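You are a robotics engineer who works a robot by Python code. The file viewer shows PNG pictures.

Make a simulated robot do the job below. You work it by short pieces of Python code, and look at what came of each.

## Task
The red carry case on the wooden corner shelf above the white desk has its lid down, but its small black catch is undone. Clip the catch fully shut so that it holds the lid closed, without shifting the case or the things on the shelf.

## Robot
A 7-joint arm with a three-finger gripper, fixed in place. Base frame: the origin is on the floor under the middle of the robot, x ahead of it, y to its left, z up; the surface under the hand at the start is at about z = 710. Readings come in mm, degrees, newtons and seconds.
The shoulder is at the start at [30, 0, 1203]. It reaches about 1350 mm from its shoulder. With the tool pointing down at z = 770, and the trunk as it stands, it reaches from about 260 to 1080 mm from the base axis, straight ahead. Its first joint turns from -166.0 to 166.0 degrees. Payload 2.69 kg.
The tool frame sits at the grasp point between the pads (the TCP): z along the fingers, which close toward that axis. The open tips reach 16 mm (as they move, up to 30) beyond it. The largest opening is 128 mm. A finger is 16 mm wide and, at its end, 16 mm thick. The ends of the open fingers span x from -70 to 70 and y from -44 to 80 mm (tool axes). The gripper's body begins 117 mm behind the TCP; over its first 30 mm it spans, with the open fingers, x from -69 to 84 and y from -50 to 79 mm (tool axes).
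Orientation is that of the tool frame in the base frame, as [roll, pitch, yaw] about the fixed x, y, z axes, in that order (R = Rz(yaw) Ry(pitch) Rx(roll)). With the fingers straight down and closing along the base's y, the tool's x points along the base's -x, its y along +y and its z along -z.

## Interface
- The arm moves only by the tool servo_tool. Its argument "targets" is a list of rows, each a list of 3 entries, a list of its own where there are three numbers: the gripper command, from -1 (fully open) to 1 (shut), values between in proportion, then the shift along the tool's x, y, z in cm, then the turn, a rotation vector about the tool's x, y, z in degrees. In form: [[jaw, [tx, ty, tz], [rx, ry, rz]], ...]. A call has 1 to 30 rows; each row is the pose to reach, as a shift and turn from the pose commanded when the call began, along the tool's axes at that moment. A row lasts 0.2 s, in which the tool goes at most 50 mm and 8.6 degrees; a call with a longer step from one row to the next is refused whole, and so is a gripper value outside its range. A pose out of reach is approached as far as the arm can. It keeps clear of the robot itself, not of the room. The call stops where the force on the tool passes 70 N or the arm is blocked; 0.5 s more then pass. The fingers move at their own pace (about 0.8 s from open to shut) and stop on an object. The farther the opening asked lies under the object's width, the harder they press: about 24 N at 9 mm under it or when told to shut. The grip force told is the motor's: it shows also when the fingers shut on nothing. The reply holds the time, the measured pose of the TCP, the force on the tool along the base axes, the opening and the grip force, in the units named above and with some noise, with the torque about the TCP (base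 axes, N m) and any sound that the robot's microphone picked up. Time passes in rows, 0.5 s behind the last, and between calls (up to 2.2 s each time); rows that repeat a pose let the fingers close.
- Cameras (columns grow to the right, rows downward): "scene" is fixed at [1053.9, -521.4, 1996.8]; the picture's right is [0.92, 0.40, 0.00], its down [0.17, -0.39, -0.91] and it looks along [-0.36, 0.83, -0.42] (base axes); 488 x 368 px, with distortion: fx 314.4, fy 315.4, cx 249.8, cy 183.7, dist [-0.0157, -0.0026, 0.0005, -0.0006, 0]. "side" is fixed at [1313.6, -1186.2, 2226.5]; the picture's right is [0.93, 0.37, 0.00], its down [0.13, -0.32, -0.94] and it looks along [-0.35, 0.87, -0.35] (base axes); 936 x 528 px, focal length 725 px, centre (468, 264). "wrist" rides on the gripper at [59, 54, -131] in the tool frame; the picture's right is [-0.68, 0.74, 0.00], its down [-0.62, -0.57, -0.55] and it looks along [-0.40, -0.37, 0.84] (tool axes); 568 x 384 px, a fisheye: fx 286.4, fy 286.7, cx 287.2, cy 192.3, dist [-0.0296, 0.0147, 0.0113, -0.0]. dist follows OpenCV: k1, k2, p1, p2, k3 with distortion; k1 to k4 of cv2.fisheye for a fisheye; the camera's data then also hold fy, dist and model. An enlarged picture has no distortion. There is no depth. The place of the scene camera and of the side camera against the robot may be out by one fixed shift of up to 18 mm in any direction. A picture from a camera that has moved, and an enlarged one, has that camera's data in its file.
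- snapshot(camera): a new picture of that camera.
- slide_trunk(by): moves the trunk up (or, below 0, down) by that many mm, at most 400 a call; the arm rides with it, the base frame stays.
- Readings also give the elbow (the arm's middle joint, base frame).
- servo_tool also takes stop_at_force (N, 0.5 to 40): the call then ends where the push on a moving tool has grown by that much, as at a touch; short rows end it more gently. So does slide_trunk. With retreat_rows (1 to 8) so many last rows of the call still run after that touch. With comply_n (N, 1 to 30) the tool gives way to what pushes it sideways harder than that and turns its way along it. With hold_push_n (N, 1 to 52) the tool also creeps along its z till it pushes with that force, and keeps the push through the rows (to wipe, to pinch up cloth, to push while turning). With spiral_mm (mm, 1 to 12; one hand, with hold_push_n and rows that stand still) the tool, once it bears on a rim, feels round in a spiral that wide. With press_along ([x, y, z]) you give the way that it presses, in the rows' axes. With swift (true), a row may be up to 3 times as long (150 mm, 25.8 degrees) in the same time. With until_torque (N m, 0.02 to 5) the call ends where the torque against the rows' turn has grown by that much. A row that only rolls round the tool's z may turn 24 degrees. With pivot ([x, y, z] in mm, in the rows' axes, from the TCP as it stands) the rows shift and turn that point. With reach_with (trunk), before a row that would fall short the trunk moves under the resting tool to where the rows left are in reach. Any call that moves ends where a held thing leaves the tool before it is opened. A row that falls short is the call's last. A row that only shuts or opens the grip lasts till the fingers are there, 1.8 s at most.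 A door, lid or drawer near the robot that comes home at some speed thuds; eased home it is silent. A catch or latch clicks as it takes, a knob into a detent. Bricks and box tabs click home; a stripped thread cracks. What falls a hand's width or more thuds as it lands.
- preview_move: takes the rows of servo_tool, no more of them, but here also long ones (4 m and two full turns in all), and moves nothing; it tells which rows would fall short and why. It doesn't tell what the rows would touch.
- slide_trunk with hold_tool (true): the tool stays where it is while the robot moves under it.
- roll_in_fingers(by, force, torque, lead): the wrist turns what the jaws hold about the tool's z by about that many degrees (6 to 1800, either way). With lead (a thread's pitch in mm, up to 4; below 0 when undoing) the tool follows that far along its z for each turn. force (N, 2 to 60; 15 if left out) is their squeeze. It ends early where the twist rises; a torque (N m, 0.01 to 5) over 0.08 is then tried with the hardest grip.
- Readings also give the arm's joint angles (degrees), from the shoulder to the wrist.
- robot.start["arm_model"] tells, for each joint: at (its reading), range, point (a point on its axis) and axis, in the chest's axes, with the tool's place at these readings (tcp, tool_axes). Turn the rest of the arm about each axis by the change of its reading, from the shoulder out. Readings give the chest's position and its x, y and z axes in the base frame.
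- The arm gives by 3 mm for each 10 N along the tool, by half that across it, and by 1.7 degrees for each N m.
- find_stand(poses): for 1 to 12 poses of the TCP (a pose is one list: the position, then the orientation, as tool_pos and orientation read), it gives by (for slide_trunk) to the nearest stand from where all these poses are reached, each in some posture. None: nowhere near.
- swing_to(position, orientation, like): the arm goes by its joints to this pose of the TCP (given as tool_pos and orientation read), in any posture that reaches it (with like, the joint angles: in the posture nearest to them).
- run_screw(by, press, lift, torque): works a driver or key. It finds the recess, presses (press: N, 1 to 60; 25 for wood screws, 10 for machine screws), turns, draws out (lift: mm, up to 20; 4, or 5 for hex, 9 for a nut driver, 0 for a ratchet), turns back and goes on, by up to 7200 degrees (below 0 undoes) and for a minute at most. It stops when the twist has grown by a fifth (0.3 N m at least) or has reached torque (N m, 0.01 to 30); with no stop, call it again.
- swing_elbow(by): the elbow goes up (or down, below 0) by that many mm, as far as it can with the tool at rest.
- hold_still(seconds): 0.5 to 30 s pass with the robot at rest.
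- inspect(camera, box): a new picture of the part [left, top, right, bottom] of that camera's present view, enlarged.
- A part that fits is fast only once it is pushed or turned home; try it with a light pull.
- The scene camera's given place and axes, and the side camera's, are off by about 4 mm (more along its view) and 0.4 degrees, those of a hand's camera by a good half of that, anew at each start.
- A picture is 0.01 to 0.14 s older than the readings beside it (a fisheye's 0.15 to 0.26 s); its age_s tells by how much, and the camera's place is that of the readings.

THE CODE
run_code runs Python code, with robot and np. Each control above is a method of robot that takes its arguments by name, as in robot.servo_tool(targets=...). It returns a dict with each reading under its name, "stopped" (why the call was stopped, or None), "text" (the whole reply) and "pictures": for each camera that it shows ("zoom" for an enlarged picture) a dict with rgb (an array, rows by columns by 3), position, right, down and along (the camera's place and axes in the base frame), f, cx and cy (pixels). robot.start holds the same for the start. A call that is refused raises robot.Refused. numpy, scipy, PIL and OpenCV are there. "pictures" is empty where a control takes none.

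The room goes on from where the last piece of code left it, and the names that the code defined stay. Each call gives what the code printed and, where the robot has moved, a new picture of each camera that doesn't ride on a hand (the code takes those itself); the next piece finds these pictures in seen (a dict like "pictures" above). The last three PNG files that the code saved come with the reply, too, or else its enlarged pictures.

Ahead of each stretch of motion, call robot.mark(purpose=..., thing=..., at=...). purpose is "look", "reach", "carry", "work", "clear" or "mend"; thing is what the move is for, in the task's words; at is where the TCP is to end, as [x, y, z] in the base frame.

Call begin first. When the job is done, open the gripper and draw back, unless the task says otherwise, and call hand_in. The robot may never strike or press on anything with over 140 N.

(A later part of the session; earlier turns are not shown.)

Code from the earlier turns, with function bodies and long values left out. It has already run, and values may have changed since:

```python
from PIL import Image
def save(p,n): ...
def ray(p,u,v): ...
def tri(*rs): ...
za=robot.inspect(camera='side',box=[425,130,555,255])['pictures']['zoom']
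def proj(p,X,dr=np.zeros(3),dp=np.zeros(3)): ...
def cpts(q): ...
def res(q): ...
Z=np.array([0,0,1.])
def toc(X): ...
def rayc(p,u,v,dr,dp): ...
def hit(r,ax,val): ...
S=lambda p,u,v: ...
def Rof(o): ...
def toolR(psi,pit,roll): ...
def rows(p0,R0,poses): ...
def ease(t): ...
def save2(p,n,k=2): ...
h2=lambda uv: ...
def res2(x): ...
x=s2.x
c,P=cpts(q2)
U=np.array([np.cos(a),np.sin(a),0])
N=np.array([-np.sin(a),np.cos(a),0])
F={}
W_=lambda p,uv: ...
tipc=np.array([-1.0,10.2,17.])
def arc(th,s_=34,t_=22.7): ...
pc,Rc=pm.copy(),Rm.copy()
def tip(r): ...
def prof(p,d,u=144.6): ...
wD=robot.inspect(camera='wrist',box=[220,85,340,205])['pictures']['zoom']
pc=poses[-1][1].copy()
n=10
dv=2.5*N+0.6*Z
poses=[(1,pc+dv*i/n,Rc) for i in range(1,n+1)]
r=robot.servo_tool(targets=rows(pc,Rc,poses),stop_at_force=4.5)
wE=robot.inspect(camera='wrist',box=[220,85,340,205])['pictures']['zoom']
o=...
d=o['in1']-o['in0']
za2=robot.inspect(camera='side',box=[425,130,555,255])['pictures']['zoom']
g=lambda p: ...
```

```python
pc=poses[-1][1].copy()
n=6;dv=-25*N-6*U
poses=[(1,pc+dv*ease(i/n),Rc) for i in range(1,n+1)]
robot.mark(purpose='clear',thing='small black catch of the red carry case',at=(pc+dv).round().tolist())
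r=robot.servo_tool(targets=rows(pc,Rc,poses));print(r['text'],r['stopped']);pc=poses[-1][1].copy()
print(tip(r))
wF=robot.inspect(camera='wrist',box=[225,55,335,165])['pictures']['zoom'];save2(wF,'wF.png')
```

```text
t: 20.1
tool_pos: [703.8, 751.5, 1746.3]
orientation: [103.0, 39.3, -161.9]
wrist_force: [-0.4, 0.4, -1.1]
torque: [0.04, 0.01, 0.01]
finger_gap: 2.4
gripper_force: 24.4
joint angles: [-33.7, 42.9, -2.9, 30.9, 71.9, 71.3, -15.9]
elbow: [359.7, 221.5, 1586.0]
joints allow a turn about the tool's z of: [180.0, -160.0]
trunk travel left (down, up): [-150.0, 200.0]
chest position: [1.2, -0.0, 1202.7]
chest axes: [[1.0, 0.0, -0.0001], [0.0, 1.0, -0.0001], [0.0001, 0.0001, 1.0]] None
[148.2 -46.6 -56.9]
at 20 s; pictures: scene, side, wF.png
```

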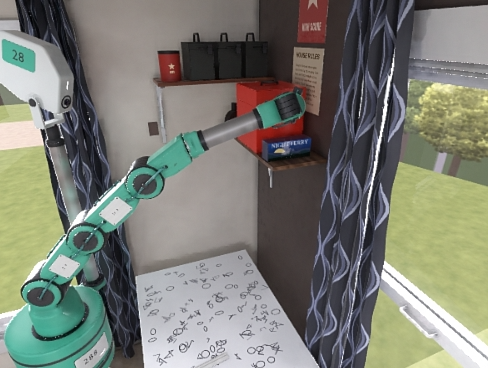

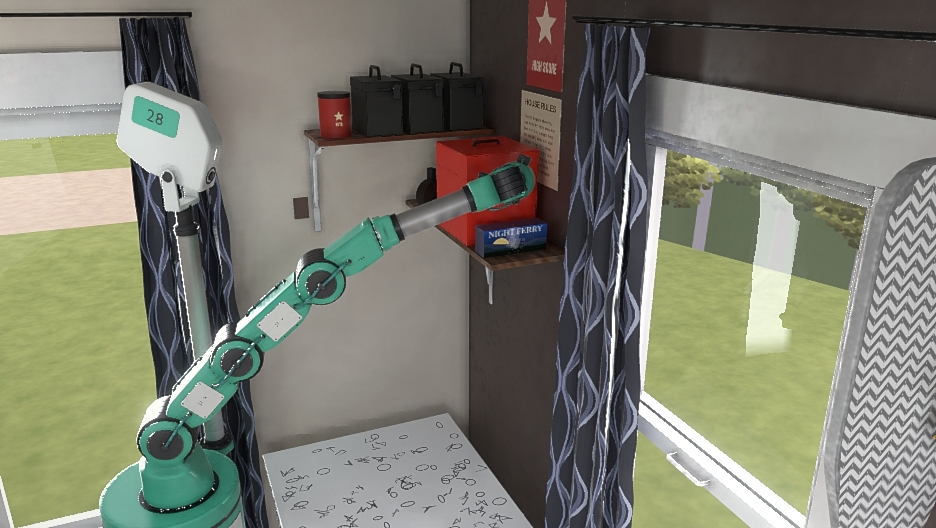

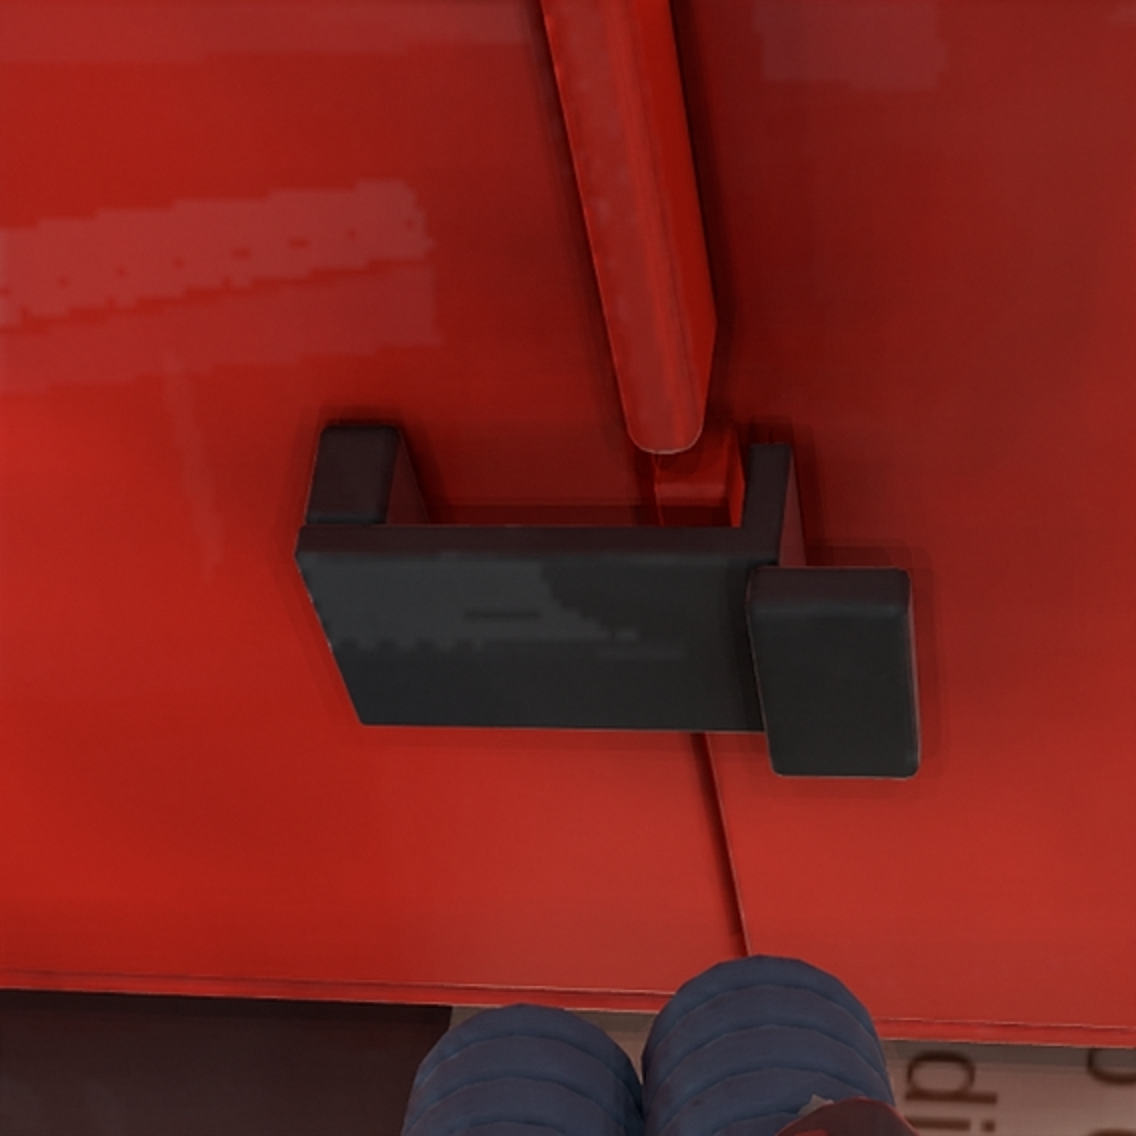

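```python
o=prof(wF,{'in0':(305,523),'in1':(740,528),'hook tip in':(751,443),'hook tip out':(789,444),'heel0':(324,425),'heel1':(397,426)})
d=o['in1']-o['in0'];print('angle',np.degrees(np.arctan2(-d[1],d[2])))
o=prof(wF,{'outR0':(362,724),'outR1':(762,732)},163.9);d=o['outR1']-o['outR0'];print('angle',np.degrees(np.arctan2(-d[1],d[2])))
o=prof(wF,{'e0':(0,988),'e1':(660,1012)},230);d=o['e1']-o['e0'];print('case edge',np.degrees(np.arctan2(-d[1],d[2])))
prof(wF,{'kT':(726,486),'kB':(654,487)},143.1)
pm=np.array(r['tool_pos'])
pE=P(15,-215,-95)-Rc@tipc
n=12;poses=[(max(-1,min(1,1-2*(i-3)/6)),pc+(pE-pc)*ease(i/n),Rc) for i in range(1,n+1)]
print(pE.round(),robot.preview_move(targets=rows(pc,Rc,poses))['text'])
```

```text
in0 [144.6  -6.3 -93.5]
in1 [144.6  -6.6 -62.8]
hook tip in [144.6   0.5 -62.8]
hook tip out [144.6   0.4 -60.2]
heel0 [144.6   2.3 -93.5]
heel1 [144.6   2.1 -88.1]
angle 0.6832180045893467
outR0 [163.9  -9.2 -93.6]
outR1 [163.9  -9.4 -62.9]
angle 0.32896864412286975
e0 [ 230.     3.7 -151.3]
e1 [230.    3.5 -80.9]
case edge 0.16379969593744795
kT [143.1  -4.4 -63.9]
kB [143.1  -4.5 -68.8]
[ 729.  538. 1708.] every row is in reach
at 20 s; pictures: scene, side
```

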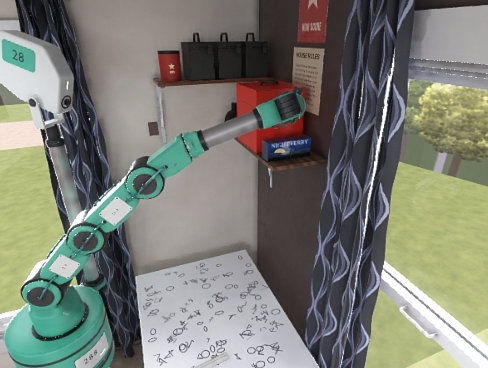

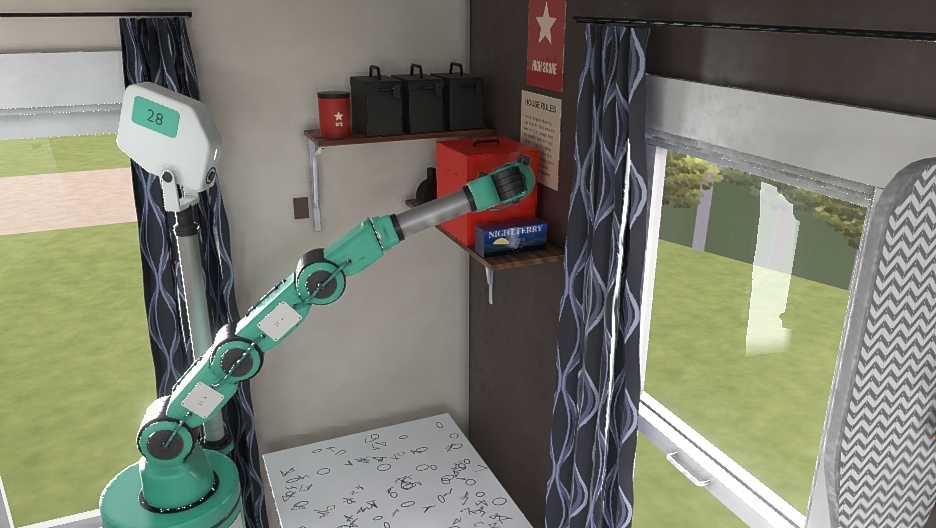

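```python
robot.mark(purpose='clear',thing='red carry case',at=pE.round().tolist())
r=robot.servo_tool(targets=rows(pc,Rc,poses));print(r['text'],r['stopped']);pc=pE.copy()
za3=robot.inspect(camera='side',box=[425,130,555,255])['pictures']['zoom'];save(za3,'za3.png')
z6=robot.inspect(camera='side',box=[495,160,540,200])['pictures']['zoom'];save(z6,'z6.png')
wG=robot.snapshot(camera='wrist')['pictures']['wrist'];uv=proj(wG,P(154,-8,-75))[0];print(uv)
b=[int(uv[0]-35),max(0,int(uv[1]-35)),int(uv[0]+35),max(0,int(uv[1]-35))+70]
save(robot.inspect(camera='wrist',box=b)['pictures']['zoom'],'wG.png')
```

```text
t: 22.9
tool_pos: [730.5, 536.5, 1706.1]
orientation: [102.9, 39.4, -161.6]
wrist_force: [0.1, 0.0, -0.7]
torque: [0.0, -0.02, 0.02]
finger_gap: 128.3
gripper_force: 0.0
joint angles: [-19.5, 23.8, 7.0, 54.4, 79.1, 81.5, -33.8]
elbow: [305.5, 96.6, 1668.9]
joints allow a turn about the tool's z of: [200.0, -140.0]
trunk travel left (down, up): [-150.0, 200.0]
chest position: [1.2, -0.1, 1202.7]
chest axes: [[1.0, 0.0, -0.0002], [0.0, 1.0, -0.0001], [0.0002, 0.0001, 1.0]] None
[340.11037203  74.07498945]
at 23 s; pictures: scene, side, za3.png, z6.png, wG.png
```

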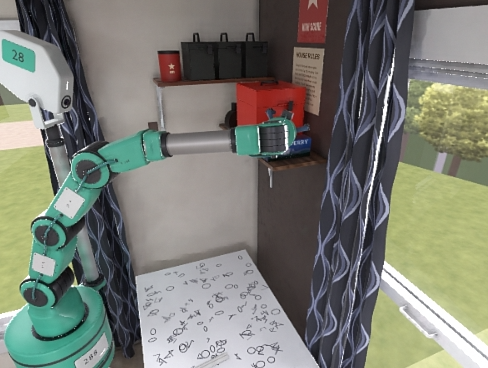

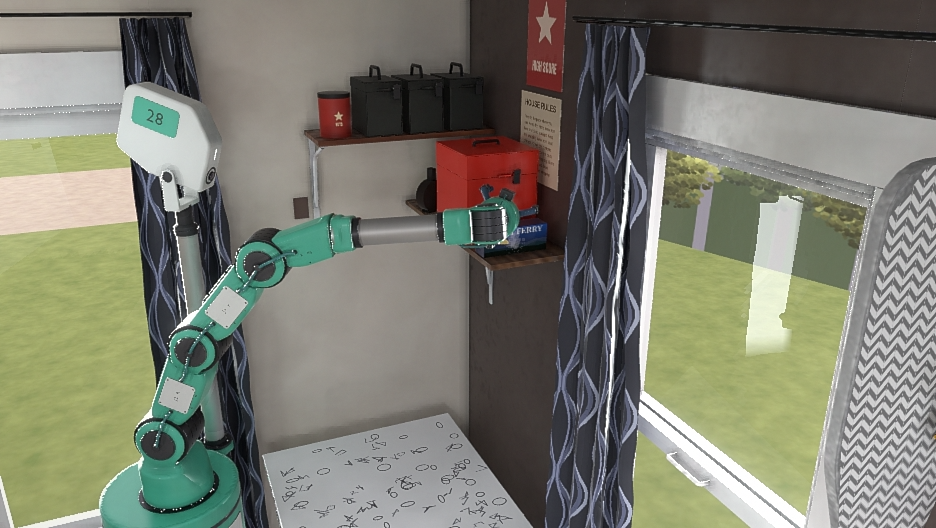

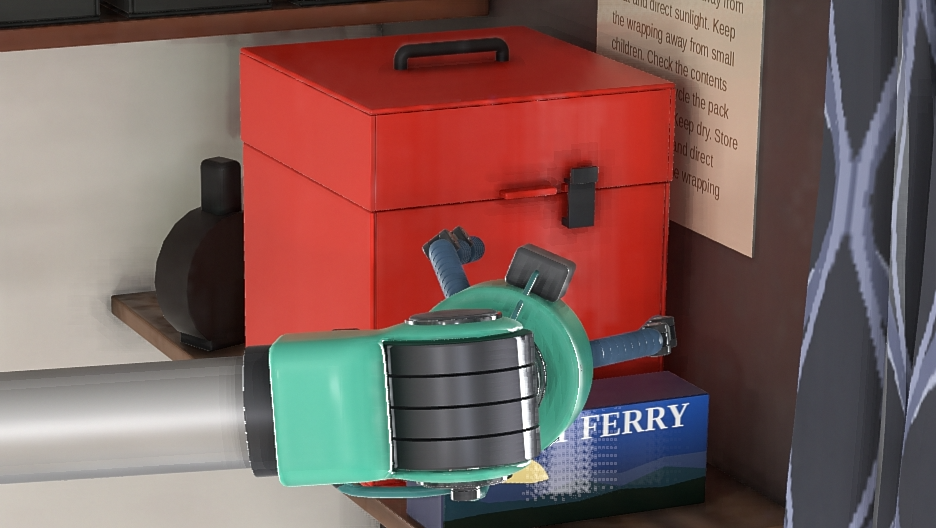

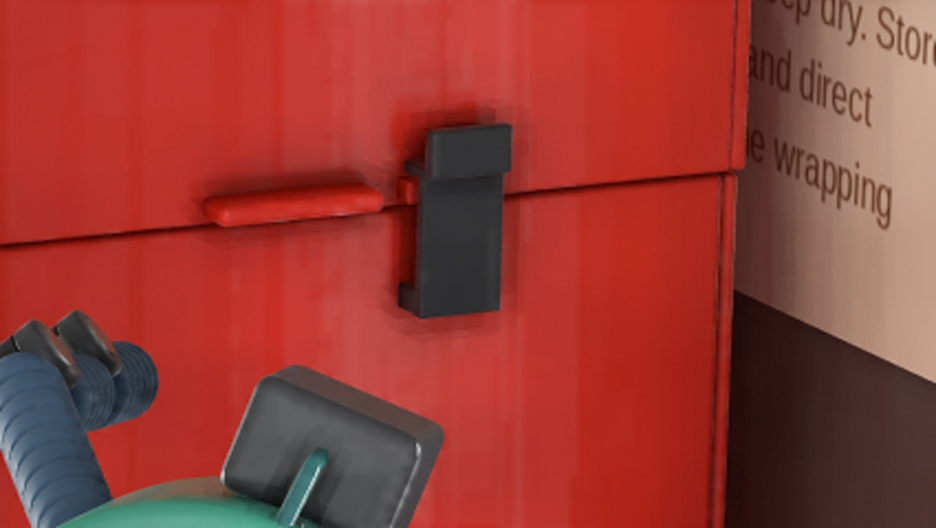

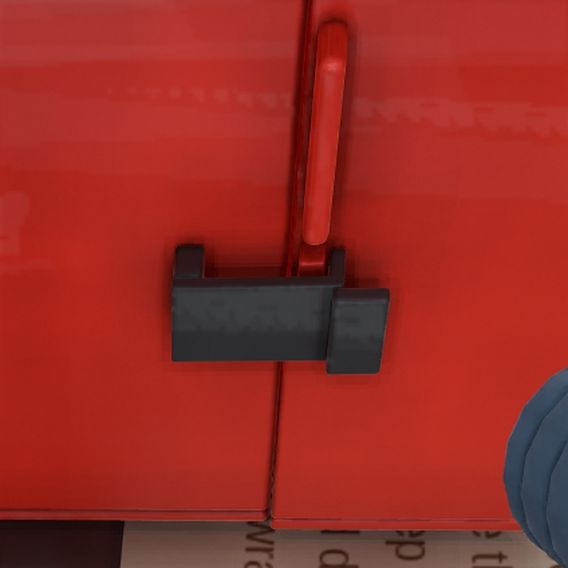

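Request:
hand_in()

```text
Handed in.
```

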